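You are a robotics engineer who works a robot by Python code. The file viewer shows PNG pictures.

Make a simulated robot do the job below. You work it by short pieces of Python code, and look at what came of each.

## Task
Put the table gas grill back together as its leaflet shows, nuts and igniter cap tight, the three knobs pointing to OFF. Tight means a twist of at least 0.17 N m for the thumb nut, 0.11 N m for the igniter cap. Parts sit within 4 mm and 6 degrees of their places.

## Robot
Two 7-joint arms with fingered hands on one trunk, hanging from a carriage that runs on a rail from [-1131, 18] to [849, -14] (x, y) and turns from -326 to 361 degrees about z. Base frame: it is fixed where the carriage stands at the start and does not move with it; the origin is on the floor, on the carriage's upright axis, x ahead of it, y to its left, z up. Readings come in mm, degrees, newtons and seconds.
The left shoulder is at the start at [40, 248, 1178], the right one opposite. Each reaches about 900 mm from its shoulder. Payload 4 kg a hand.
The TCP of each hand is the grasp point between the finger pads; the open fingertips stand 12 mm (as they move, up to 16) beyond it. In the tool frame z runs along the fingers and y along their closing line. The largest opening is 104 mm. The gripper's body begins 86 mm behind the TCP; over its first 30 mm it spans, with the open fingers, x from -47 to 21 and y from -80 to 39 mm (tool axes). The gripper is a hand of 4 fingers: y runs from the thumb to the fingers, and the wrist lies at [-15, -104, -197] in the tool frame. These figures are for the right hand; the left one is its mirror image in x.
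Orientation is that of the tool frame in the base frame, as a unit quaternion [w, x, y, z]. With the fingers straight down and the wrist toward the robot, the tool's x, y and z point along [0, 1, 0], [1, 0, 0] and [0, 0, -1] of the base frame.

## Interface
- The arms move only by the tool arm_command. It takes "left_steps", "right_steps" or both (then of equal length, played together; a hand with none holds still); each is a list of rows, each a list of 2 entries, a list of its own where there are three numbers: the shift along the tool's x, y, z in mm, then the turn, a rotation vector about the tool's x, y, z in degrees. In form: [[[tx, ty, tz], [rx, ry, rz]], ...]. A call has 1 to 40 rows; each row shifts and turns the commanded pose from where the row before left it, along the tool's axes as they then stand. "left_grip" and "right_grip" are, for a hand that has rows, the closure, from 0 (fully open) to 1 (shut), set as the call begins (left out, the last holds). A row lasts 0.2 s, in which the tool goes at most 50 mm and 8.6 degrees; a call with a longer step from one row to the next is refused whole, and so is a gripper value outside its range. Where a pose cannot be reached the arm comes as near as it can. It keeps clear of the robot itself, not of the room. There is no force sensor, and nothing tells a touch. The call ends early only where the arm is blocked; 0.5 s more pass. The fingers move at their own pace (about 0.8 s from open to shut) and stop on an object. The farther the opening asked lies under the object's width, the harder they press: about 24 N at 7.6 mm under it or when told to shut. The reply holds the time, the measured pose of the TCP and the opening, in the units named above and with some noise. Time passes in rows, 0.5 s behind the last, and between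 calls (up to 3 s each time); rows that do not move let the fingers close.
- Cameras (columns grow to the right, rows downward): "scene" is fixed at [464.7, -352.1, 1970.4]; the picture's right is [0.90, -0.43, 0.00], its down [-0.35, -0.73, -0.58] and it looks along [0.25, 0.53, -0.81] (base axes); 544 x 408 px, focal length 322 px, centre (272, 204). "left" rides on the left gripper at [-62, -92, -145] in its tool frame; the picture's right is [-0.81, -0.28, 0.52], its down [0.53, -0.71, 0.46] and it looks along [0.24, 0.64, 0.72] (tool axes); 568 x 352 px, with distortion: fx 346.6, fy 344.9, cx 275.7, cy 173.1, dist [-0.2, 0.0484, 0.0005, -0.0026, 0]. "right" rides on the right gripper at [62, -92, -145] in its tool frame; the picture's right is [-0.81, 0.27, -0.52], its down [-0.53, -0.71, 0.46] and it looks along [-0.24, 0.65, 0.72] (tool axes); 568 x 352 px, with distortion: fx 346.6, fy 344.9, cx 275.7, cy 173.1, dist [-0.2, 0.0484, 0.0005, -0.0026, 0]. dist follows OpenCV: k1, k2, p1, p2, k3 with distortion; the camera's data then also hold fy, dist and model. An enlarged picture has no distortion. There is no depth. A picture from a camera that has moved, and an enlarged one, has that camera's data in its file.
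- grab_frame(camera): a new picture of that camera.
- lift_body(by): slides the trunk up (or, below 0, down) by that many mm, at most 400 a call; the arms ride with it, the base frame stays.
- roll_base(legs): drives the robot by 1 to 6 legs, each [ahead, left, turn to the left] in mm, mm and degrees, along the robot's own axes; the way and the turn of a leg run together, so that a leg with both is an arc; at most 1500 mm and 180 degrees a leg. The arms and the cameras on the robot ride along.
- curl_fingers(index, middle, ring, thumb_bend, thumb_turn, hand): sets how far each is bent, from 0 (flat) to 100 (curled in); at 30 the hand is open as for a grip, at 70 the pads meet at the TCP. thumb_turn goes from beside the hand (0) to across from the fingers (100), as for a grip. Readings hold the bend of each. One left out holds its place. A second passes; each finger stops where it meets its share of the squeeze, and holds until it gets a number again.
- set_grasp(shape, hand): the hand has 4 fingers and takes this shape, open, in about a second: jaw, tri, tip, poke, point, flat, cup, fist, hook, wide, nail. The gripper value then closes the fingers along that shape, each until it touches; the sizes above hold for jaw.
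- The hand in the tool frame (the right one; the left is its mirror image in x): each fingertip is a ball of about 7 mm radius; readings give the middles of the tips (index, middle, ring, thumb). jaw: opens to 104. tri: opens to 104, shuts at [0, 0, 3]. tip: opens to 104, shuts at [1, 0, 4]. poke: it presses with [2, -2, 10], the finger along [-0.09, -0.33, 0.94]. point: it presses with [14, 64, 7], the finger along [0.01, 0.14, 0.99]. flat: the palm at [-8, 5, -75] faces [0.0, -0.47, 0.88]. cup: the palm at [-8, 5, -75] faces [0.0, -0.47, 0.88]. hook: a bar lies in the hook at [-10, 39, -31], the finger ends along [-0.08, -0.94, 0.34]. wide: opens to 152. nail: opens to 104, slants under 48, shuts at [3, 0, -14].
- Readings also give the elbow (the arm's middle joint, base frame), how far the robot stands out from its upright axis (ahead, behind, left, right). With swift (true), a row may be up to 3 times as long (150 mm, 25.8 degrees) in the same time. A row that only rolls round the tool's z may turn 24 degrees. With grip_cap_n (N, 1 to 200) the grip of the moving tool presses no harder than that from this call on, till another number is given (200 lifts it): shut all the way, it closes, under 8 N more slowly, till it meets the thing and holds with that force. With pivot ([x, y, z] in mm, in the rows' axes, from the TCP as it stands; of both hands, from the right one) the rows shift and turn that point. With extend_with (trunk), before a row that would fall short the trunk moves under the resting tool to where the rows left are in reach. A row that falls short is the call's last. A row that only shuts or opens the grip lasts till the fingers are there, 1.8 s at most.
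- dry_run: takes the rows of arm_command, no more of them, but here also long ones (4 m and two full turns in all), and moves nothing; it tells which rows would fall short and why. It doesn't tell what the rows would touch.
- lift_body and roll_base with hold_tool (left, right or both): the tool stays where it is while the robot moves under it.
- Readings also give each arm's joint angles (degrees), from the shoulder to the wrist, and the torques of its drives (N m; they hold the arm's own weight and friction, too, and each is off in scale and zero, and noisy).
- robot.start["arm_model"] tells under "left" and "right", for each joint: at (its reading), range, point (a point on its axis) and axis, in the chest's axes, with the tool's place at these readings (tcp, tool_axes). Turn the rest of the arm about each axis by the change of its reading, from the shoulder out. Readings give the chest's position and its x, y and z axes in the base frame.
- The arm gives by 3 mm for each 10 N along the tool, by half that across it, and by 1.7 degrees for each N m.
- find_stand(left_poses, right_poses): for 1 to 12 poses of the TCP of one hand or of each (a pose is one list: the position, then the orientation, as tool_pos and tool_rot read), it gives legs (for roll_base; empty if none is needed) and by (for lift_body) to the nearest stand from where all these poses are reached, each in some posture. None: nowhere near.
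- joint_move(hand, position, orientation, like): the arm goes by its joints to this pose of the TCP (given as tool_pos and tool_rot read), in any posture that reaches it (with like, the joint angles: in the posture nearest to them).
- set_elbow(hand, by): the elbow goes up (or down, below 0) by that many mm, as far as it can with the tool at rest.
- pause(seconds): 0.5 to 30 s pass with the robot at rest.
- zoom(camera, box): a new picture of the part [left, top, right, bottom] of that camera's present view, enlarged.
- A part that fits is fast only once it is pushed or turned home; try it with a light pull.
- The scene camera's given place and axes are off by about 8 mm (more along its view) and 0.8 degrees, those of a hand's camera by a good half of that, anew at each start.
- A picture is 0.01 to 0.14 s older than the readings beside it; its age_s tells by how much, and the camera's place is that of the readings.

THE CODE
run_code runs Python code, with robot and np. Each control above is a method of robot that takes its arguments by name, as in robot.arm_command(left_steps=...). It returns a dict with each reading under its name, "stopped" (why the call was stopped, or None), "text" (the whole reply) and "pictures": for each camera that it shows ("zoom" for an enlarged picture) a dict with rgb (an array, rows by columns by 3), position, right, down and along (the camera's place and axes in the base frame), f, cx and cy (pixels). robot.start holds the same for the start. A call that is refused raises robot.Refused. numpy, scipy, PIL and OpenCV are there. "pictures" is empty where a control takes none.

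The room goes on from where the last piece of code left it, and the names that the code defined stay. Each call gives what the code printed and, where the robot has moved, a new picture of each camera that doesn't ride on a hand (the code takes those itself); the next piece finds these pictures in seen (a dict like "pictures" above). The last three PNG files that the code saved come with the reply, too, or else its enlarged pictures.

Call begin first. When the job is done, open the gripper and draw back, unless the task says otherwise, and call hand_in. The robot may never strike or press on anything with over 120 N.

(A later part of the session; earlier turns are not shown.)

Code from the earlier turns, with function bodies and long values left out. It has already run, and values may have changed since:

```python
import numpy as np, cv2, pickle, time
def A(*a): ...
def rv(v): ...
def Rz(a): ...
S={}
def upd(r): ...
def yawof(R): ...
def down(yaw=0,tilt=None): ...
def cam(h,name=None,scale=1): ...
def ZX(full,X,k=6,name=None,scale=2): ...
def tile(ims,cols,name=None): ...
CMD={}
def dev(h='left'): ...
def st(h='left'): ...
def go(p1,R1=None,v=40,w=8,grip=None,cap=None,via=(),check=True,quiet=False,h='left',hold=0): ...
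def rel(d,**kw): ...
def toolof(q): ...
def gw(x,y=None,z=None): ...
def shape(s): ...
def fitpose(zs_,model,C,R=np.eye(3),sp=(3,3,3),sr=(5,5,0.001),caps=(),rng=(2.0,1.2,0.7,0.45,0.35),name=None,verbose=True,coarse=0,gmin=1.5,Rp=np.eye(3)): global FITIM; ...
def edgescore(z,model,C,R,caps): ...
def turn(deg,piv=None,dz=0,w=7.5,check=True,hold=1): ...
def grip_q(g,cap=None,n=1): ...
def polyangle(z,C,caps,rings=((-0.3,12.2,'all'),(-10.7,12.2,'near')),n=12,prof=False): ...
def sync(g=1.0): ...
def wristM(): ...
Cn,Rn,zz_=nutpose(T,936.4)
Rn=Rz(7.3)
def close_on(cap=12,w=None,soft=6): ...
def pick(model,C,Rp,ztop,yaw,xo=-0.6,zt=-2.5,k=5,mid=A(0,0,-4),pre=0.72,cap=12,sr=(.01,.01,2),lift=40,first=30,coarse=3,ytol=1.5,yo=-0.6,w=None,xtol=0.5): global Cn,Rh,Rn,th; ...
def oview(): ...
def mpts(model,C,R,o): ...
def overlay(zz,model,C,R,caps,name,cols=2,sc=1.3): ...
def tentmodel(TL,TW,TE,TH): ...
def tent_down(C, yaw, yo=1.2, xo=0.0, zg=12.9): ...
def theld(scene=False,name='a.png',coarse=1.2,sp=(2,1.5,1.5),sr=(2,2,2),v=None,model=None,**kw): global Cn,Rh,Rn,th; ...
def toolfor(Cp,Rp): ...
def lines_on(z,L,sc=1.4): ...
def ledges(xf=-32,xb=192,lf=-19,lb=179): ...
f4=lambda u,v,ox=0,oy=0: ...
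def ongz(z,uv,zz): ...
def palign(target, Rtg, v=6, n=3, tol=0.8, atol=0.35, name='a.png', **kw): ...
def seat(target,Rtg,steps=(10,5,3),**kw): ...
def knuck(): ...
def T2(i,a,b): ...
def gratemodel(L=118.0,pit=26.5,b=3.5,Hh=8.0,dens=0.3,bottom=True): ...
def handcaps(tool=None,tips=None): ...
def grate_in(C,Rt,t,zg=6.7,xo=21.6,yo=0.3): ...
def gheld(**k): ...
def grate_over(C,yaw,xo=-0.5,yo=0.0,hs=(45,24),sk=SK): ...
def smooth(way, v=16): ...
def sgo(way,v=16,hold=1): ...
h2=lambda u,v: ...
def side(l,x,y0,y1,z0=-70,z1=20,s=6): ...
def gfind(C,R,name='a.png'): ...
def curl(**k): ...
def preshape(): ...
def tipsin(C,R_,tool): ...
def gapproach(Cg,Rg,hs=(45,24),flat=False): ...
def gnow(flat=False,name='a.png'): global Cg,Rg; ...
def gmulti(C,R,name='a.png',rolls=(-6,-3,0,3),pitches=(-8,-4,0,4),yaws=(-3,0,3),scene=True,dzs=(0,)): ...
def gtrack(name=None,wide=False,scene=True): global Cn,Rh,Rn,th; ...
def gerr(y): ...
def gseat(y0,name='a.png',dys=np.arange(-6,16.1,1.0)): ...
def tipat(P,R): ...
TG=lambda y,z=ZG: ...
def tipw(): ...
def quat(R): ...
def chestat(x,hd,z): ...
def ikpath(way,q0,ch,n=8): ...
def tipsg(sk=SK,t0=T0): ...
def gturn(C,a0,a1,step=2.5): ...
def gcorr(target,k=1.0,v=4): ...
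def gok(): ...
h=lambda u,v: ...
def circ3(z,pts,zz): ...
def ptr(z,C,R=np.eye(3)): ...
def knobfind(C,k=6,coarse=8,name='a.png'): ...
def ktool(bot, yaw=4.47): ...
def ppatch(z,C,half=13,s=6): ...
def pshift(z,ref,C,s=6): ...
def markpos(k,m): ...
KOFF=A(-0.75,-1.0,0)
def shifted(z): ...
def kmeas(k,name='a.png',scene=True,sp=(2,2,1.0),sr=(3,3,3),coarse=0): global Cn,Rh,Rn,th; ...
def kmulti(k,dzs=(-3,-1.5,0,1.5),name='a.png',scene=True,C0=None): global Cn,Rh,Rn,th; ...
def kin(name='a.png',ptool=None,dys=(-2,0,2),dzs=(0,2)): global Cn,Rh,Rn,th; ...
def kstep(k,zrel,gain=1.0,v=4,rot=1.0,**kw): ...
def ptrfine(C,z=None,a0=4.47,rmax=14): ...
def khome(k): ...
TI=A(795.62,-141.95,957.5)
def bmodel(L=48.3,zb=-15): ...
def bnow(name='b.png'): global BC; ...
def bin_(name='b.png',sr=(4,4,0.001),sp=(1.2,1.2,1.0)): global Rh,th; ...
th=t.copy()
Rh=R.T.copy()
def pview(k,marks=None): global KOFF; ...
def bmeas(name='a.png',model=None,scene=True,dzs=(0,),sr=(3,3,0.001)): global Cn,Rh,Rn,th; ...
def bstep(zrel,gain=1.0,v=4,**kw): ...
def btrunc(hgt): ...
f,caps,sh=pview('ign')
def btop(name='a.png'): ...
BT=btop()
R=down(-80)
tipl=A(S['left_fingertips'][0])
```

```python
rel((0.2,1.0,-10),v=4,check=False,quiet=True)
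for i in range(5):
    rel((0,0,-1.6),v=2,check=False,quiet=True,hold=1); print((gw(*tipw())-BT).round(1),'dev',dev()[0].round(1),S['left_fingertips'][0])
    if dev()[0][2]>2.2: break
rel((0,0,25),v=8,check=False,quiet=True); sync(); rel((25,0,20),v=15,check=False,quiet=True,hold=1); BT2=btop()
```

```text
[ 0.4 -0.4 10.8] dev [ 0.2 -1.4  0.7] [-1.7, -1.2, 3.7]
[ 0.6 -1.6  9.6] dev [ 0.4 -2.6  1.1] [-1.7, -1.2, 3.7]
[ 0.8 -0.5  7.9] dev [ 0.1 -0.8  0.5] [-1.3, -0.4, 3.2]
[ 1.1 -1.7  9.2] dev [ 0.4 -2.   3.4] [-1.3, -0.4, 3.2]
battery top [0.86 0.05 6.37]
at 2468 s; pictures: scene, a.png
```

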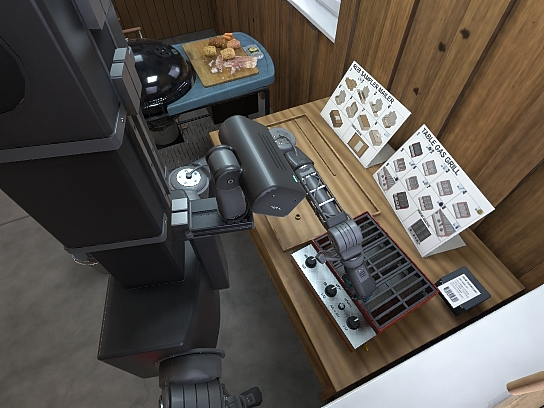

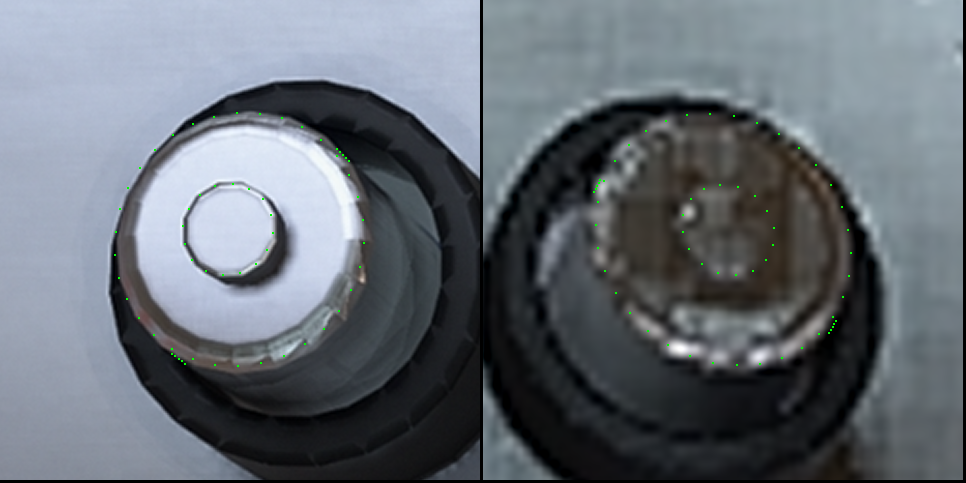

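```python
rel((0,0,20),v=20,check=False,quiet=True); shape('tri'); grip_q(0.58,n=3)
go((885,345,965),down(-50),via=[(A(880,20,1045),down(-80)),(A(890,200,1035),down(-65)),(A(888,320,1000),down(-52))],v=35,hold=1); 
upd(robot.set_elbow(hand='left',by=-40)); sync()
f=cam('left'); z1=ZX(f,A(882,332,880),6,'a.png'); zs1=ZX(cam('scene'),A(882,332,880),6,'b.png')
```

```text
pos [882.7 344.3 963. ] yaw -50.1 tilt 0.0 dev [-2.3 -0.7 -2. ] [-0.  -0.  -0.1] open 43.4 q [71, 104, -97, 112, 111, -33, -43] elb [532, 544, 1311]
at 2476 s; pictures: scene, a.png, b.png
```

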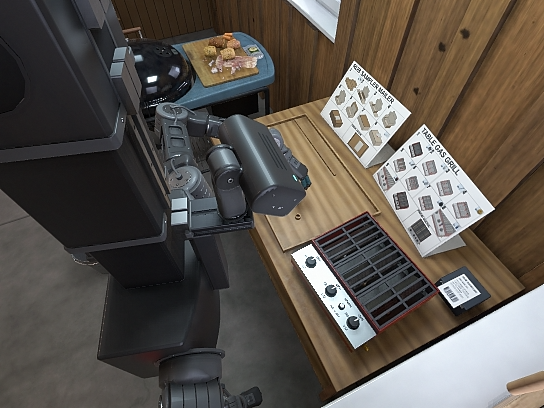

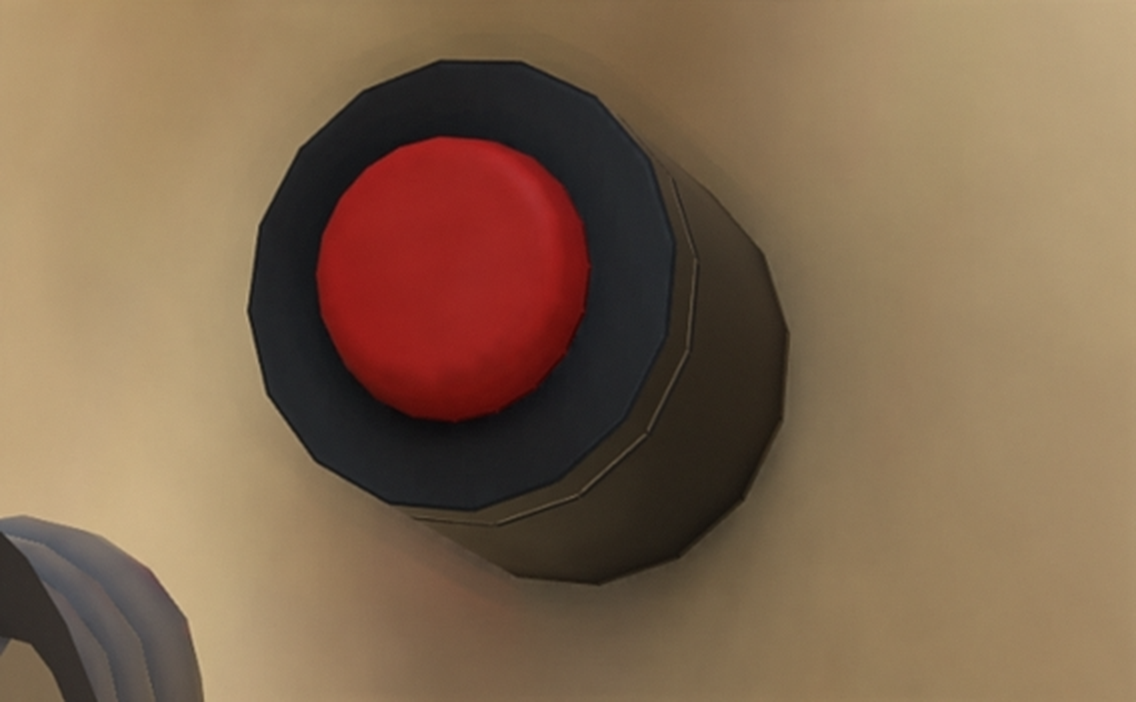

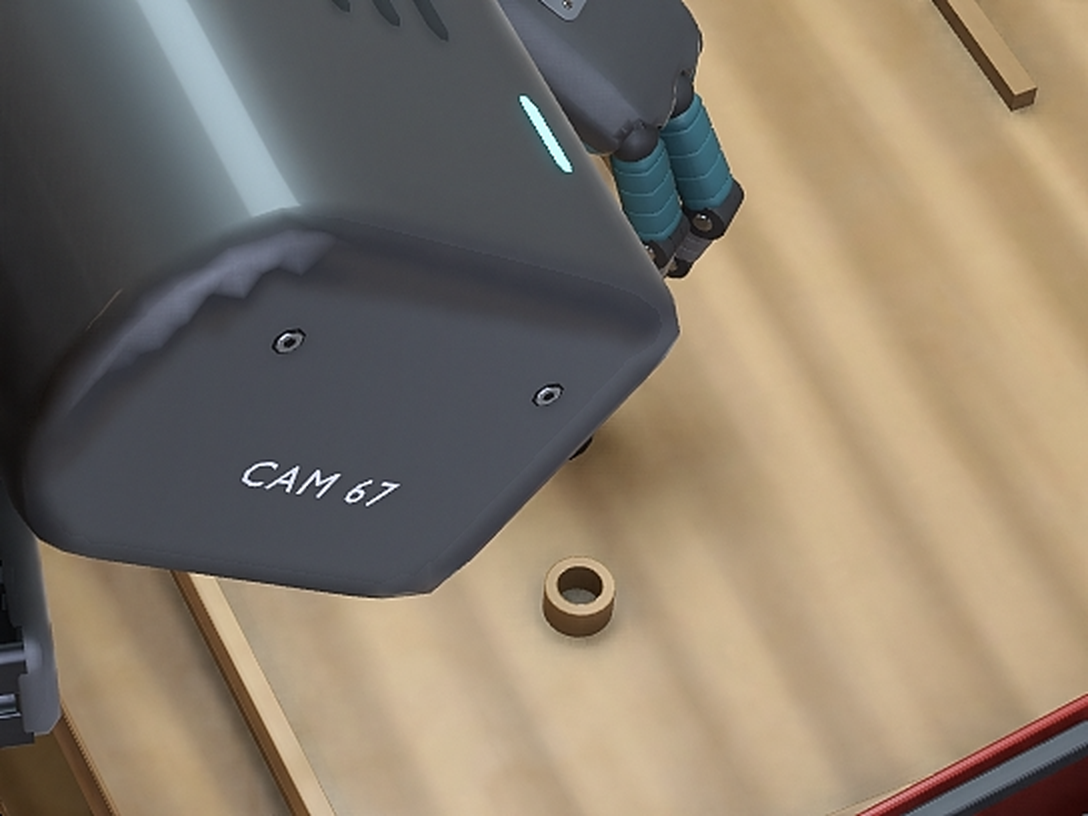

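```python
tv=[(440,61),(522,62),(596,96),(650,161),(675,246),(668,338),(628,420),(558,481),(476,510),(390,503),(315,461),(265,392),(248,310),(259,227),(299,148),(362,91)]
bv=[(765,251),(790,333),(783,419),(745,498),(679,558),(600,585),(516,577)]
sv=[(697,262),(689,350),(648,432),(579,496),(497,524)]
print('bottom',circ3(z1,bv,866.6))
for zz in (884,886,888,890,892): print('top',zz,circ3(z1,tv,zz))
for zz in (882,884,886): print('seam',zz,circ3(z1,sv,zz))
for zz in (888,890,892): print('button far',zz,circ3(z1,[(440,137),(390,152),(345,190),(320,245),(317,280),(335,340),(490,140)],zz),'near',circ3(z1,[(590,268),(583,312),(568,348),(535,388),(500,411),(460,422)],zz-2))
```

```text
bottom (array([885.84, 330.74]), np.float64(14.73), np.float64(0.03))
top 884 (array([887.43, 330.2 ]), np.float64(14.79), np.float64(0.13))
top 886 (array([886.44, 330.57]), np.float64(14.66), np.float64(0.13))
top 888 (array([885.46, 330.94]), np.float64(14.53), np.float64(0.12))
top 890 (array([884.47, 331.31]), np.float64(14.4), np.float64(0.12))
top 892 (array([883.48, 331.67]), np.float64(14.26), np.float64(0.12))
seam 882 (array([886.67, 330.46]), np.float64(14.74), np.float64(0.04))
seam 884 (array([885.7 , 330.82]), np.float64(14.61), np.float64(0.04))
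seam 886 (array([884.73, 331.19]), np.float64(14.48), np.float64(0.04))
button far 888 (array([886.87, 330.25]), np.float64(8.41), np.float64(0.12)) near (array([886.8, 330.5]), np.float64(9.3), np.float64(0.03))
button far 890 (array([885.87, 330.63]), np.float64(8.33), np.float64(0.12)) near (array([885.81, 330.86]), np.float64(9.22), np.float64(0.03))
button far 892 (array([884.86, 331.  ]), np.float64(8.26), np.float64(0.12)) near (array([884.82, 331.23]), np.float64(9.14), np.float64(0.03))
at 2476 s; pictures: none, as the robot has not moved
```

```python
CH=20.6
MC=[('poly',0,14.6,16,'all'),('poly',-CH,14.65,16,'near'),('circ',2.8,8.35,'far'),('circ',0.3,9.2,'near')]
MCr=[('circ',0,14.45,'all'),('circ',-CH,14.5,'near'),('circ',2.8,8.35,'far'),('circ',0.3,9.2,'near')]
CM=A(0,0,-8); CR=((0,14.6,'all'),(-CH,14.65,'near'))
caps=handcaps(toolof(f)); CC=A(885.8,330.8,887.2); a,q=polyangle(z1,CC,[],CR,16); print(a,q)
CC,RC=fitpose([z1],MC,CC,Rz(a),sp=(1,1,0.05),sr=(.01,.01,3),name='a.png')
grip_q(0.62,n=2)
pick(MCr,CC,RC,887.2,-55,xo=0,yo=0,zt=-2.8,k=4,mid=CM,pre=None,cap=8,w=30,lift=30,first=40,xtol=0.7,sr=(.01,.01,.01)); st(); print(S['left_fingertips'],S['time'])
```

```text
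7.337073065360245 0.2339382726438377
fit [885.86 330.79 887.2 ] axis tilt xy [ 0. -0.] yaw 8.32 dx [ 0.06 -0.01  0.    0.    0.    0.99] sd [0.05 0.05 0.05 0.01 0.01 1.24] inl 155/156
pos [886.  331.9 927.6] yaw -54.8 tilt 0.1 dev [0.1 1.1 0.4] [0.1 0.  0.2] open 40.2 q [100, 100, -127, 108, 109, -35, -48] elb [542, 542, 1280]
fit [885.85 331.15 887.13] axis tilt xy [ 0. -0.] yaw 8.32 dx [-0.02  0.36 -0.07  0.    0.   -0.  ] sd [0.15 0.08 0.26 0.01 0.01 0.01] inl 120/121
 in tool [-1.04 -0.12 40.27] error (base) [-0.92 -0.5  -0.27]
fit [885.88 331.52 887.09] axis tilt xy [ 0. -0.] yaw 8.32 dx [ 0.03  0.37 -0.11  0.    0.    0.  ] sd [0.18 0.09 0.26 0.01 0.01 0.01] inl 114/116
 in tool [-1.27  1.22 -2.15] error (base) [-0.34 -1.73 -0.65]
fit [885.35 330.72 887.12] axis tilt xy [ 0. -0.] yaw 8.32 dx [-0.53 -0.8  -0.08  0.    0.   -0.  ] sd [0.18 0.1  0.26 0.01 0.01 0.01] inl 103/104
 in tool [ 0.45  0.18 -2.15] error (base) [ 0.46  0.11 -0.65]
closing [22.2, 22.2, 21.0, 21.0] tips [-9.3, 16.9, 3.6] [0.0, -19.1, 3.6]
 in hand: origin [ 0.36  0.72 -2.26] axis lean (tool x,y) deg [-0.38 -0.85] open 21.0
 in hand: origin [ 0.41  0.85 -2.12] axis lean (tool x,y) deg [-0.17 -0.99] open 21.0
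pos [887.2 331.8 915.8] yaw -54.8 tilt 0.1 dev [1.6 2.1 2. ] [0.1 0.  0.2] open 21.0 q [93, 99, -123, 107, 112, -32, -50] elb [552, 542, 1282]
[[-9.3, 16.9, 3.6], [8.4, 17.2, 4.0], [25.5, -3.7, -65.2], [0.0, -19.1, 3.6]] 2486.0
at 2486 s; pictures: scene, a.png, b.png
```

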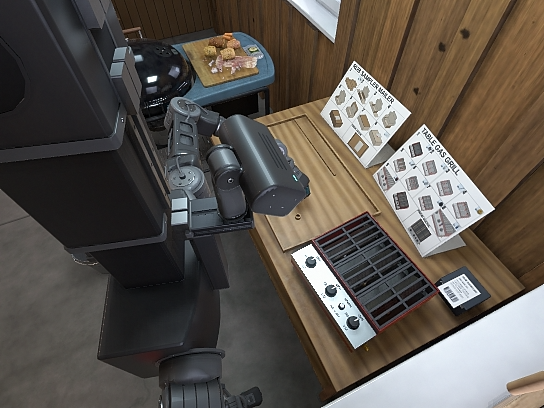

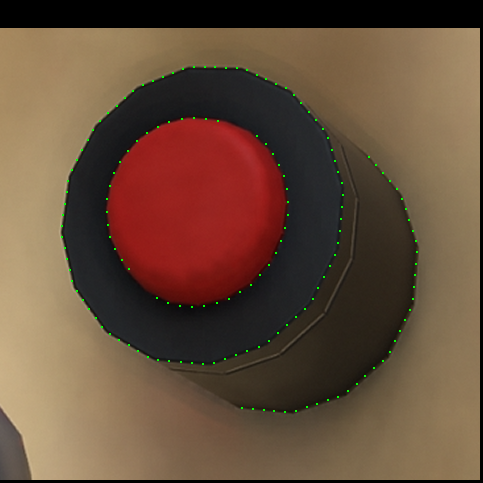

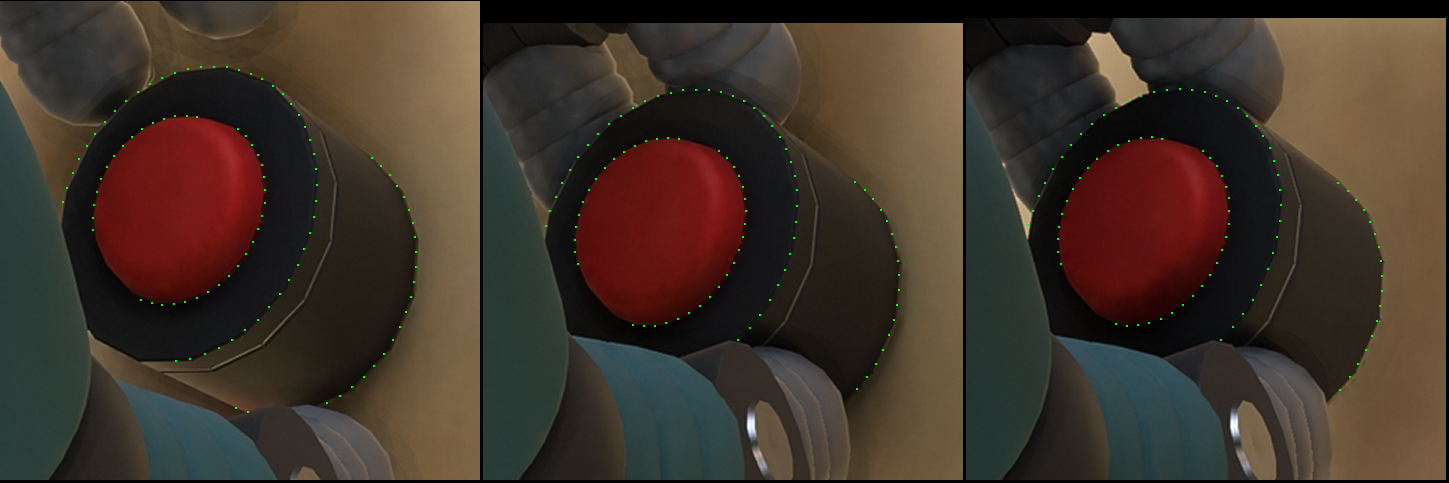

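```python
def cmeas(name='a.png',scene=True,dzs=(0,),sr=(2,2,0.01),C0=None,quiet=False):
    global Cn,Rn,th,Rh,CZ
    f,caps,sh=pview('ign'); p,R=toolof(f); p=p-KOFF; caps=handcaps((p,R)); C=p+R@th if C0 is None else A(C0); Rk=np.eye(3)
    zz=[shifted(ZX(f,C+CM+KOFF,5))]+([ZX(cam('scene'),C+CM,6)] if scene else []); res=[]
    for dz in dzs:
        C1,R1=fitpose(zz,MCr,C-A(0,0,dz),Rk,sp=(2,2,1.5),sr=sr,caps=caps,verbose=False,coarse=1.6); res.append((sum(edgescore(z,MCr,C1,R1,caps) for z in zz),C1,R1,FITIM[:]))
    sc,Cn,Rn,ims=max(res,key=lambda r:r[0]); tile(ims,2,name); th,Rh=R.T@(Cn-p),R.T@Rn
    a,q=polyangle(zz[0],Cn,caps,((0,14.6,'all'),(-3.4,14.65,'near'),(-CH,14.65,'near')),16); CZ=(a,q,ims)
    e=Cn+Rn@A(0,0,-CH)-TI
    if not quiet: print('reg',len(sh),'sc %.1f'%sc,'bottom-tube',e,'lean',np.degrees(Rn[:2,2]).round(1),'ang %.1f (%.2f)'%(a,q),'in hand',th,'dev',dev()[0].round(1),'open',S['left_opening'])
    return e
R=down(-56); p=TI+A(0,0,CH+16)-R@th
go(p,R,via=[(A(888,300,990),R),(A(885,200,1035),down(-65)),(A(880,20,1040),down(-75)),(A(820,-110,1035),down(-62)),(p+A(0,0,25),R,20)],v=35,hold=1)
upd(robot.set_elbow(hand='left',by=-20)); st()
e=cmeas(dzs=(0,2))
```

```text
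pos [ 795.9 -140.4  993.2] yaw -55.8 tilt 0.0 dev [1.1 1.1 1.2] [0.  0.  0.2] open 20.5 q [86, 34, -104, 120, 46, -55, 61] elb [798, 296, 1275]
pos [ 796.6 -140.6  994. ] yaw -55.8 tilt 0.0 dev [1.8 0.9 2. ] [0.  0.  0.2] open 20.7 q [84, 34, -102, 119, 46, -56, 60] elb [795, 297, 1266]
reg 2 sc 6.8 bottom-tube [ 2.24  2.46 18.35] lean [-0.2 -2.7] ang 6.3 (0.23) in hand [ 0.23  0.63 -2.48] dev [1.8 0.9 2. ] open 20.7
at 2492 s; pictures: scene, a.png
```

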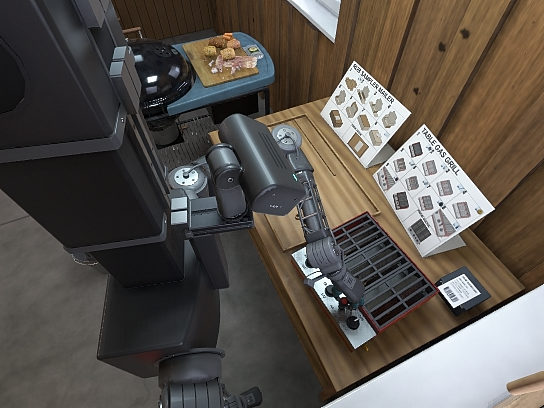

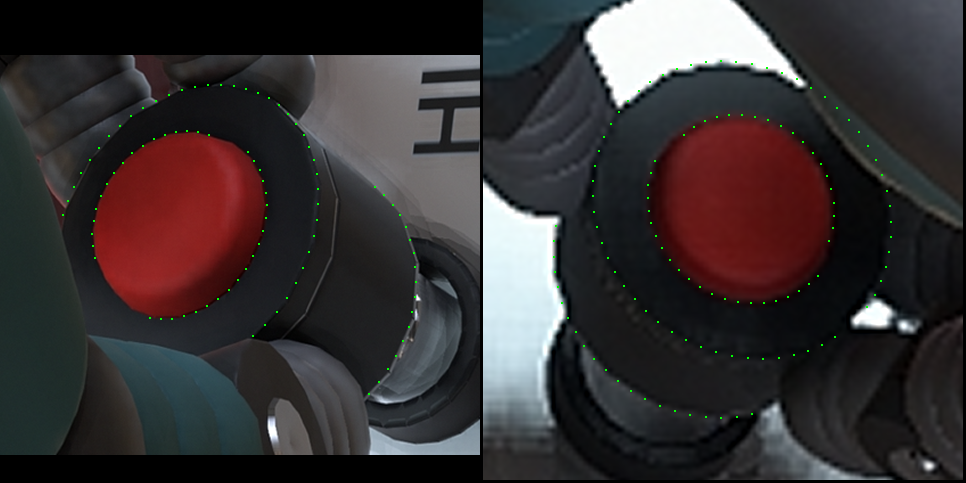

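```python
BASE=[]
for i in range(6):
    turn(-12,w=6.1,check=(i==5 or i==0),hold=0); m=[wristM()]
    BASE.append((yawof(CMD['left'][1]),m[0],S['left_joint torques'][6])); 
print(np.round(BASE,2)); st()
turn(72,w=8); st(); e=cmeas()
def cstep(zrel,gain=1.0,v=4,rot=0.0,**kw):
    p,R=CMD['left']; e=Cn+Rn@A(0,0,-CH)-TI; piv=p+R@th+A(0,0,-CH); dR=rv(rot*np.degrees(np.cross(Rn[:,2],[0,0,1])))
    go(piv+dR@(p-piv)+A(-gain*e[0],-gain*e[1],zrel-e[2]),dR@R,v=v,check=False,quiet=True); return cmeas(**kw)
e=cstep(10,rot=0.8,v=5)
for i in range(4):
    if np.linalg.norm(e[:2])<0.7: break
    e=cstep(9.5,gain=0.6,rot=0.4)
```

```text
[[ -68.     -0.27    0.29]
 [ -80.     -0.13    0.16]
 [ -92.     -0.15    0.18]
 [-104.     -0.22    0.22]
 [-116.     -0.33    0.28]
 [-128.     -0.23    0.25]]
pos [ 797.3 -140.3  995.3] yaw -128.1 tilt 0.5 dev [1.7 0.9 3.3] [-0.4  0.1 -0.1] open 20.4 q [81, 30, -96, 96, 113, -56, -57] elb [801, 273, 1256]
pos [ 796.4 -140.4  993.9] yaw -55.9 tilt 0.1 dev [1.6 1.1 1.9] [-0.   0.1  0.1] open 20.4 q [87, 34, -105, 120, 46, -54, 62] elb [798, 297, 1276]
reg 2 sc 6.7 bottom-tube [ 0.96  2.43 18.6 ] lean [ 0.5 -1.3] ang 6.1 (0.23) in hand [-0.12  0.2  -2.62] dev [1.6 1.1 1.9] open 20.4
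reg 2 sc 6.8 bottom-tube [-0.52 -0.15  9.2 ] lean [ 0.7 -0.5] ang 7.2 (0.31) in hand [-0.18  0.27 -2.51] dev [1.8 1.  1.4] open 20.4
at 2500 s; pictures: scene, a.png
```

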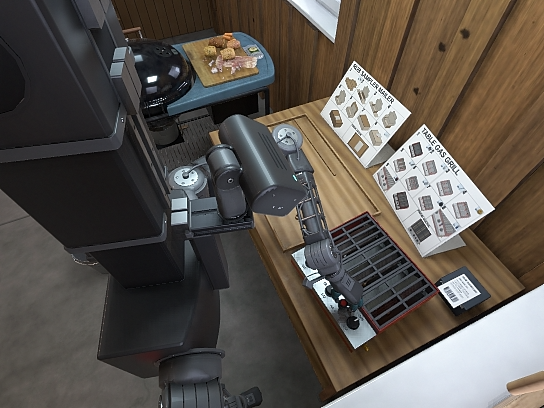

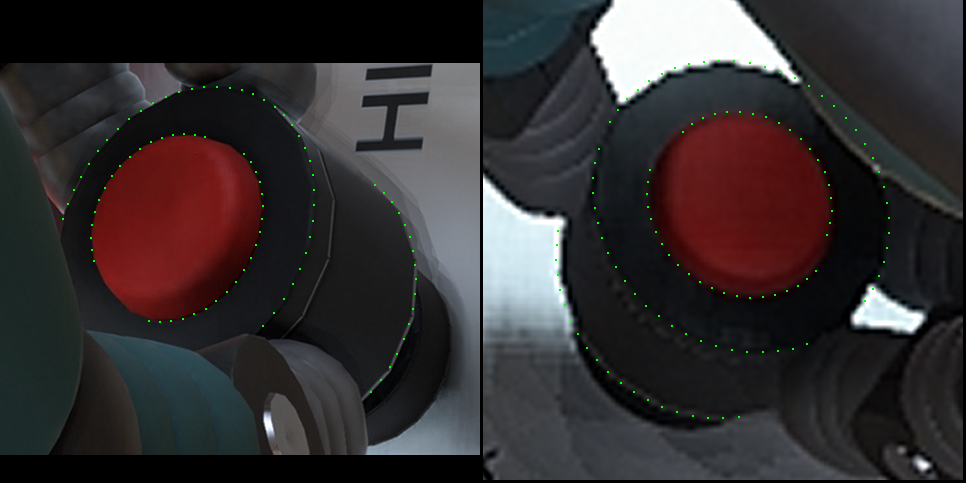

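```python
e=cstep(1.5,gain=0.6,rot=0.3,v=3)
for i in range(4):
    if np.linalg.norm(e[:2])<0.6: break
    e=cstep(1.2,gain=0.6)
for i in range(5):
    z0=e[2]; e=cstep(z0-2.0,gain=0.4,v=2,dzs=(0,-1.5))
    if e[2]>z0-0.7 and i>0 or dev()[0][2]>4.5: print('stopped'); break
```

```text
reg 2 sc 7.0 bottom-tube [-0.58  0.84  1.34] lean [2.4 0.1] ang 8.7 (0.27) in hand [ 0.36  0.22 -2.38] dev [2.2 1.1 1.1] open 20.4
reg 2 sc 7.0 bottom-tube [-0.13 -0.56  1.51] lean [2.3 0.3] ang 9.0 (0.28) in hand [ 0.49  0.48 -1.95] dev [1.1 0.7 3.2] open 20.4
reg 2 sc 6.9 bottom-tube [ 0.24 -0.44 -1.14] lean [ 2.  -0.3] ang 8.4 (0.28) in hand [ 0.41  0.36 -2.18] dev [2.  0.5 1.3] open 20.5
reg 2 sc 6.8 bottom-tube [ 0.24 -0.27 -2.16] lean [1.7 0. ] ang 8.4 (0.27) in hand [ 0.51  0.47 -2.  ] dev [2.3 0.4 2.7] open 20.5
reg 2 sc 6.8 bottom-tube [ 0.21  0.17 -3.99] lean [ 0.1 -0.5] ang 8.5 (0.29) in hand [ 0.25  0.24 -1.99] dev [1.6 0.9 2.7] open 20.5
reg 2 sc 6.8 bottom-tube [ 0.16  0.17 -3.95] lean [-0.  -0.4] ang 8.2 (0.30) in hand [ 0.28 -0.1  -3.16] dev [1.4 1.  3.1] open 22.0
stopped
at 2504 s; pictures: scene, a.png
```

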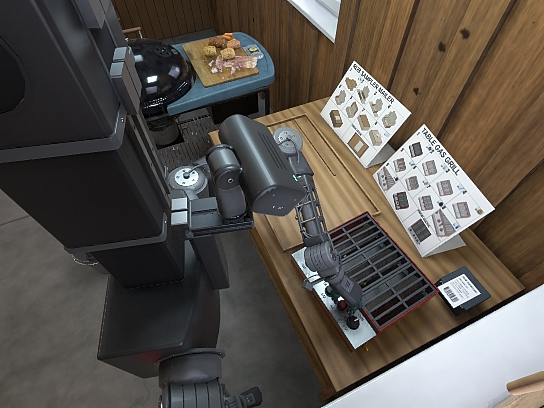

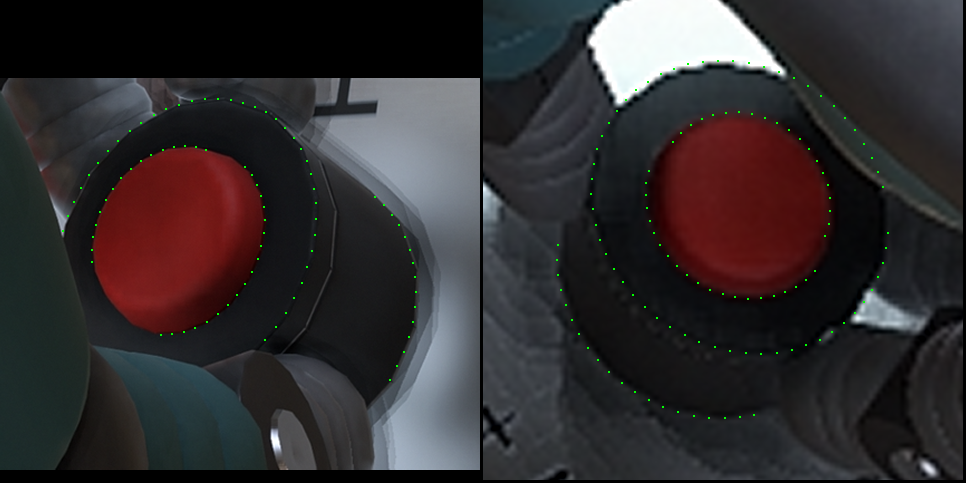

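```python
CT={'tot':0.0}
def cturn(y_lo=-128,step=12,dzper=0.08,stall=3,tmax=None):
    a0=CZ[0]; ns=0; tot=0; why=''; p,R=CMD['left']; piv=p+R@A(0.2,0.3,0); ims=[]
    while yawof(CMD['left'][1])-step>=y_lo-0.6:
        turn(-step,piv=piv,dz=-dzper,w=6.1,check=False,hold=0); m=wristM()+0.22
        e=cmeas(quiet=True,sr=(1,1,0.01)); a1=CZ[0]; d=(a1-a0+step/2+11.25)%22.5-11.25-step/2; a0=a1; tot+=d; ims.append(cv2.resize(CZ[2][0],(320,320)))
        print('yaw %.0f d %.1f q %.2f twist %.2f z %.2f xy %s lean %s hand %s dev %s open %.1f'%(yawof(CMD['left'][1]),d,CZ[1],m,e[2],e[:2].round(1),np.degrees(Rn[:2,2]).round(1),th.round(1),dev()[0].round(1),S['left_opening']))
        ns=ns+1 if d>-step*0.28 else 0
        if ns>=stall: why='STALL'; break
        if abs(th[0])>3.5: why='OFFCENTRE'; break
    CT['tot']+=tot; print('stroke %.0f total %.0f'%(tot,CT['tot']),why); tile(ims,3,'b.png'); return why
grip_q(1.0,cap=12,n=1); e=cmeas()
cturn()
```

```text
reg 2 sc 6.9 bottom-tube [ 0.18  0.2  -3.93] lean [ 0.  -0.6] ang 7.6 (0.29) in hand [ 0.62  0.07 -2.94] dev [1.1 0.9 3.3] open 19.7
yaw -68 d -9.0 q 0.24 twist 0.05 z -4.13 xy [0.2 0.1] lean [-0.  -0.5] hand [ 0.1 -0.2 -3.3] dev [1.3 0.9 3.3] open 19.3
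yaw -80 d -13.1 q 0.26 twist 0.20 z -4.19 xy [0.3 0.1] lean [-0.  -0.5] hand [-0.  -0.2 -3.6] dev [1.1 1.  3.3] open 19.2
yaw -92 d -10.1 q 0.25 twist 0.10 z -4.19 xy [0.2 0. ] lean [-0.  -0.5] hand [ 0.1  0.1 -3.4] dev [1.  1.1 3.3] open 19.2
yaw -104 d -14.6 q 0.29 twist 0.03 z -4.15 xy [0.3 0. ] lean [ 0.1 -0.3] hand [ 0.3  0.8 -2.8] dev [2.  1.8 3.9] open 19.1
yaw -116 d -11.5 q 0.28 twist 0.08 z -4.39 xy [ 0.3 -0.2] lean [-0.  -0.4] hand [ 0.4  1.1 -2.7] dev [1.9 1.7 3.6] open 19.9
yaw -128 d -13.9 q 0.30 twist 0.18 z -4.05 xy [ 0.3 -0. ] lean [-0.1 -0.4] hand [ 0.5  1.2 -2.7] dev [0.6 0.4 3.6] open 19.9
stroke -72 total -72
at 2509 s; pictures: scene, a.png, b.png
```

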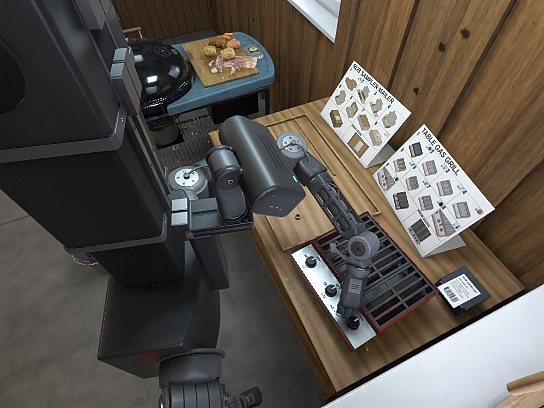

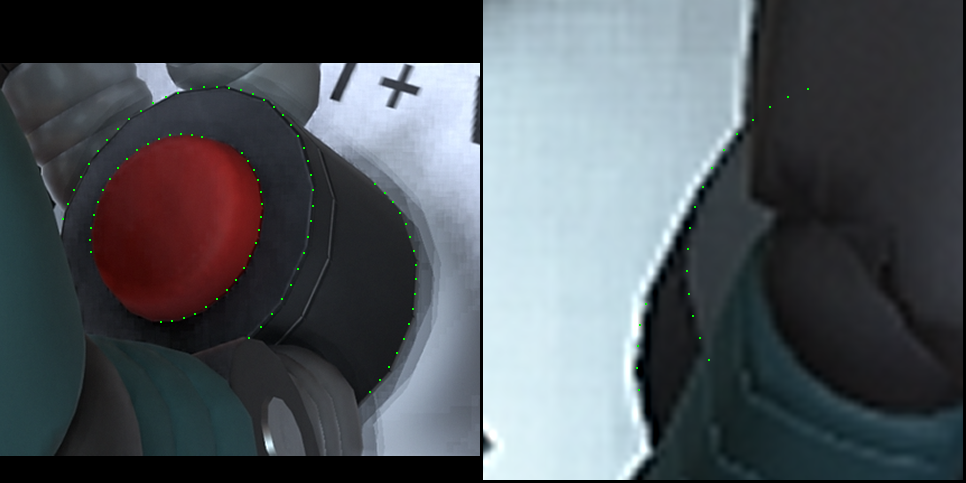

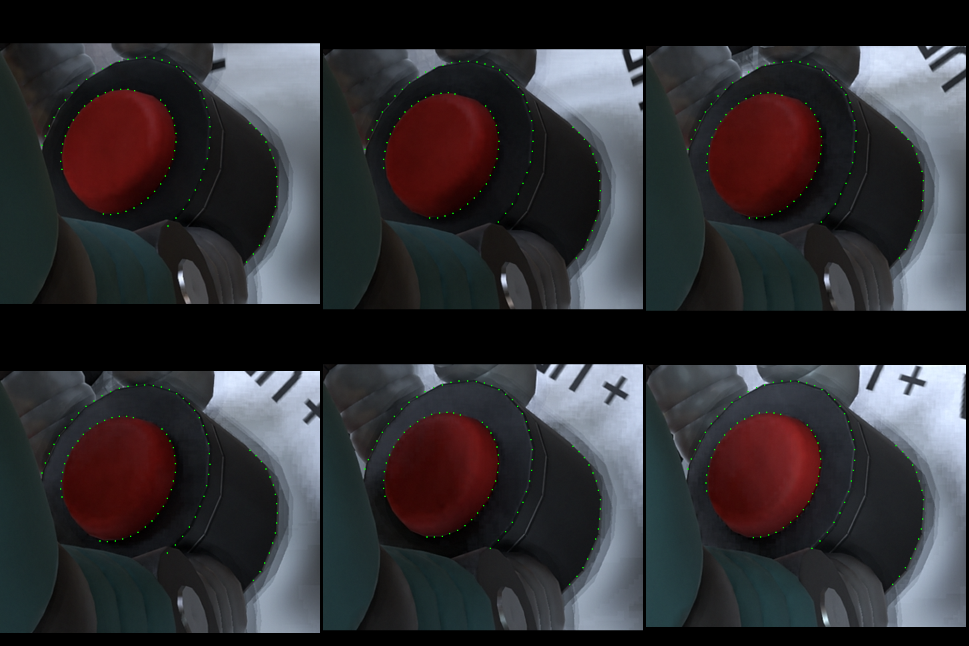

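```python
def cregrip(y_hi=-54,cap=12,zt=-3.0,press=1.0):
    global th
    Ct=A(TI[0]+0.2,TI[1]+0.05,Cn[2])
    grip_q(0.69,cap=200,n=2); sync(0.7)
    rel((0,0,10),v=8,check=False,quiet=True)
    p,R=CMD['left']; cur=yawof(R); k=max(1,int(np.ceil(abs(y_hi-cur)/8)))
    way=[(Ct+KOFF+A(0,0,zt+11),down(cur+(y_hi-cur)*(i+1)/k)) for i in range(k)]
    go(*way[-1],via=way[:-1],v=10,w=8.6,quiet=True,hold=1)
    want=A(0.2,0.3,zt); R=CMD['left'][1]
    cmeas(C0=Ct,quiet=True,sr=(1,1,0.01)); rel(R@((th-want)*A(0.8,0.8,1)),v=4,check=False,quiet=True,hold=1)
    for i in range(4):
        cmeas(C0=Ct,quiet=True,sr=(1,1,0.01)); et=th-want
        if abs(et[0])<0.8 and abs(et[1])<1.2 and abs(et[2])<1.0: break
        rel(0.7*R@et,check=False,quiet=True,hold=1)
    close_on(cap,w=30,soft=6)
    if press: rel((0,0,-press),check=False,quiet=True)
    return cmeas(C0=Ct,sr=(1,1,0.01))
cregrip(); cturn(-126)
```

```text
closing [21.6, 22.5, 22.4, 22.4, 21.6] tips [-9.1, 17.1, 3.4] [0.6, -17.6, 3.5]
reg 2 sc 6.9 bottom-tube [ 0.26  0.17 -4.55] lean [ 0.  -0.4] ang 3.4 (0.29) in hand [ 0.59  1.06 -3.98] dev [-0.5  1.4  1.1] open 21.6
yaw -66 d -7.8 q 0.29 twist 0.12 z -4.47 xy [0.2 0.1] lean [-0.  -0.2] hand [ 0.5  0.9 -4. ] dev [-0.1 -0.6  0.4] open 21.6
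yaw -78 d -15.0 q 0.29 twist 0.00 z -4.62 xy [0.3 0. ] lean [-0.1 -0.3] hand [ 0.4  0.6 -4.2] dev [-0.1 -0.7  0.6] open 19.9
yaw -90 d -10.1 q 0.31 twist 0.08 z -4.64 xy [0.3 0.1] lean [ 0.1 -0.5] hand [ 0.6  0.8 -4.1] dev [-0.3 -0.6  0.7] open 19.5
yaw -102 d -14.2 q 0.32 twist 0.11 z -4.50 xy [ 0.3 -0. ] lean [ 0.  -0.3] hand [ 1.   1.2 -3.3] dev [-0.4 -0.4  0.9] open 19.8
yaw -114 d -11.2 q 0.35 twist 0.05 z -4.88 xy [ 0.3 -0.2] lean [-0.  -0.2] hand [ 0.8  0.9 -3.9] dev [-0.3 -0.5  0.8] open 19.4
yaw -126 d -12.6 q 0.33 twist 0.09 z -4.46 xy [ 0.3 -0. ] lean [ 0.  -0.2] hand [ 1.1  1.5 -3.9] dev [0.8 0.5 2. ] open 21.0
stroke -71 total -143
at 2524 s; pictures: scene, a.png, b.png
```

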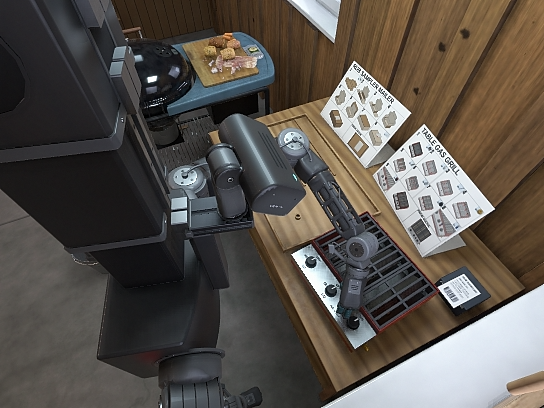

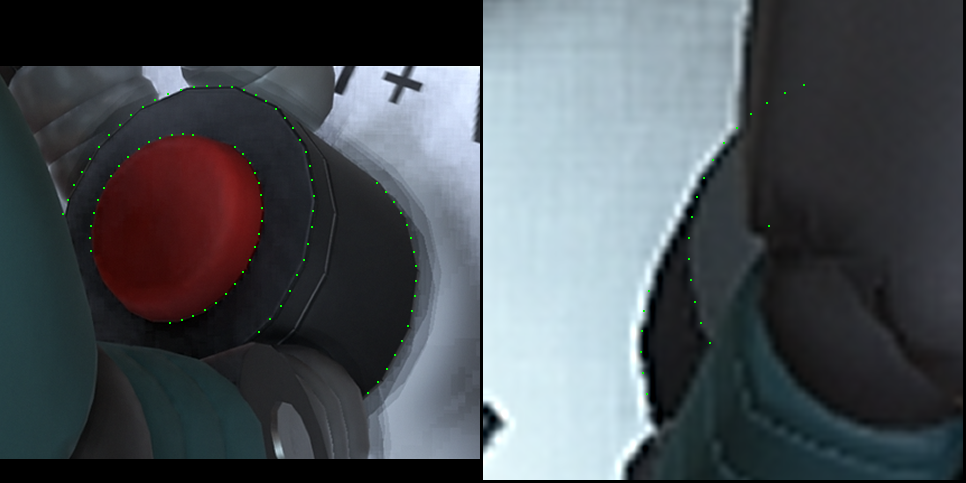

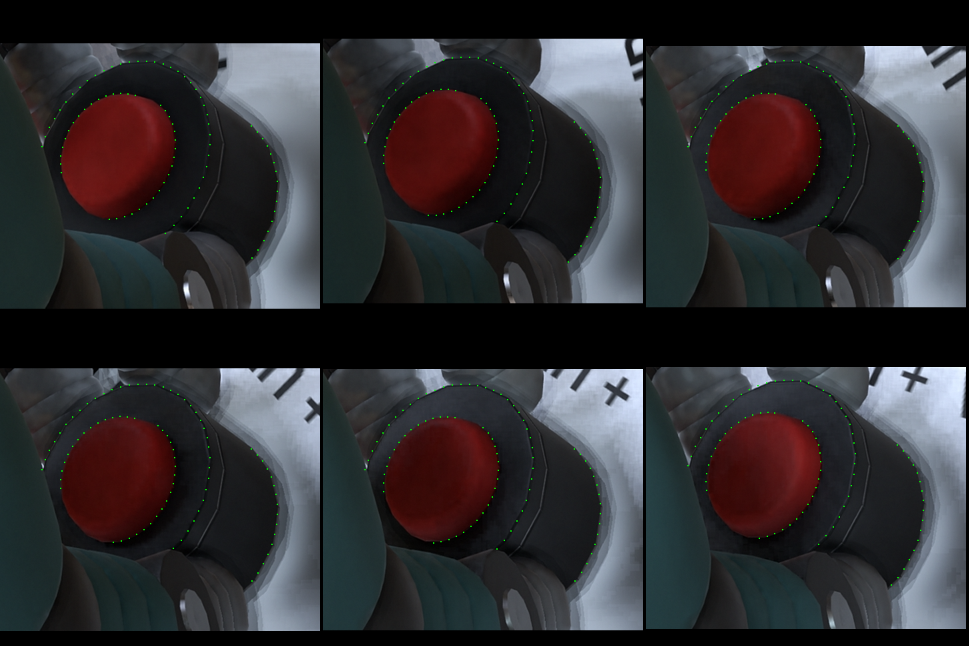

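```python
for i in range(3):
    cregrip(); why=cturn(-126)
    if why: break
```

```text
closing [23.0, 20.9, 21.2, 21.2, 20.9, 20.8] tips [-9.4, 16.0, 3.9] [0.2, -19.2, 2.5]
reg 2 sc 6.7 bottom-tube [ 0.14  0.15 -4.77] lean [ 0.  -0.4] ang 0.4 (0.29) in hand [ 0.74  0.1  -3.45] dev [-0.6 -0.5  0.4] open 20.8
yaw -66 d -7.6 q 0.29 twist 0.04 z -4.80 xy [0.2 0.1] lean [-0.1 -0.2] hand [ 0.5  0.  -3.3] dev [-0.3 -0.7  0.4] open 20.6
yaw -78 d -14.8 q 0.25 twist 0.10 z -4.69 xy [0.2 0.1] lean [ 0.1 -0.2] hand [ 0.7  0.2 -3.2] dev [-0.6 -0.7  0.4] open 20.5
yaw -90 d -11.1 q 0.30 twist 0.12 z -5.07 xy [0.3 0. ] lean [ 0.1 -0.4] hand [ 0.6 -0.  -3.6] dev [ 0.6 -2.9 -0. ] open 20.5
yaw -102 d -12.2 q 0.32 twist -0.03 z -5.09 xy [ 0.3 -0.1] lean [-0.  -0.2] hand [ 0.8  0.4 -2.8] dev [ 0.3 -2.7  0.2] open 20.6
yaw -114 d -15.8 q 0.34 twist 0.09 z -5.46 xy [ 0.2 -0.3] lean [ 0.  -0.3] hand [ 1.3  0.1 -3.3] dev [-1.  -0.7 -0.2] open 20.4
yaw -126 d -9.5 q 0.31 twist 0.11 z -5.66 xy [ 0.2 -0.4] lean [-0.1 -0.3] hand [ 0.7 -0.  -3.7] dev [-0.8 -0.9 -0.5] open 20.6
stroke -71 total -214 
closing [21.8, 21.7, 21.4, 21.3] tips [-9.5, 15.4, 3.8] [-0.4, -19.6, 3.4]
reg 2 sc 6.8 bottom-tube [ 0.13  0.16 -5.  ] lean [ 0.1 -0.4] ang 19.7 (0.24) in hand [ 0.73  0.15 -3.57] dev [0.4 0.  1.2] open 21.4
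yaw -66 d -10.4 q 0.26 twist 0.00 z -4.95 xy [0.2 0.1] lean [ 0.  -0.1] hand [ 0.8  0.5 -3. ] dev [0.3 0.  1.5] open 20.8
yaw -78 d -11.7 q 0.27 twist 0.05 z -5.11 xy [0.3 0. ] lean [-0.  -0.3] hand [ 0.7  0.4 -3.3] dev [0.  0.1 1.8] open 18.8
yaw -90 d -14.2 q 0.34 twist 0.04 z -5.04 xy [0.3 0.1] lean [ 0.2 -0.4] hand [ 1.1  1.  -2.6] dev [-0.   0.1  1.5] open 18.9
yaw -102 d -10.4 q 0.31 twist -0.09 z -5.44 xy [ 0.3 -0.1] lean [ 0.1 -0.2] hand [ 1.2  0.6 -2.9] dev [0.6 1.  0.8] open 18.9
yaw -114 d -15.3 q 0.28 twist 0.14 z -5.73 xy [ 0.3 -0.3] lean [ 0.1 -0.3] hand [ 1.4  0.6 -3.1] dev [0.4 1.2 0.8] open 18.9
yaw -126 d -9.7 q 0.32 twist 0.05 z -5.35 xy [ 0.2 -0.1] lean [-0.1 -0.3] hand [ 1.1  0.4 -3.2] dev [0.5 1.3 0.9] open 18.9
stroke -72 total -286 
closing [20.7, 20.6, 20.1, 19.6] tips [-9.0, 15.3, 3.8] [0.6, -20.1, 3.3]
reg 2 sc 6.7 bottom-tube [ 0.17  0.18 -5.58] lean [ 0.1 -0.4] ang 16.1 (0.33) in hand [ 0.33 -0.3  -3.71] dev [ 1.1 -0.3  0.3] open 19.6
yaw -66 d -12.4 q 0.29 twist 0.04 z -5.66 xy [0.3 0.1] lean [-0.1 -0.3] hand [ 0.2 -0.1 -3.7] dev [ 0.8 -0.2  0.4] open 19.4
yaw -78 d -10.6 q 0.31 twist 0.00 z -5.38 xy [0.2 0.1] lean [ 0.1 -0.3] hand [ 0.6  0.  -3.7] dev [-0.6 -0.5  0.9] open 19.7
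yaw -90 d -13.3 q 0.35 twist -0.04 z -5.65 xy [0.3 0. ] lean [ 0.  -0.3] hand [ 0.7  0.3 -3.2] dev [-0.6 -0.4  1.2] open 20.0
yaw -102 d -11.9 q 0.32 twist -0.14 z -5.64 xy [ 0.3 -0. ] lean [-0.  -0.3] hand [ 0.8  0.6 -2.9] dev [-0.9 -0.2  1.4] open 19.5
yaw -114 d -12.6 q 0.34 twist 0.10 z -5.88 xy [ 0.3 -0.2] lean [ 0.  -0.3] hand [ 0.7  0.2 -3.2] dev [-1.1 -0.4  1.6] open 19.0
yaw -126 d -11.1 q 0.35 twist 0.06 z -5.59 xy [0.3 0. ] lean [-0.  -0.3] hand [ 0.7  0.3 -3.1] dev [-1.2 -0.4  1.6] open 18.3
stroke -72 total -358
at 2569 s; pictures: scene, a.png, b.png
```

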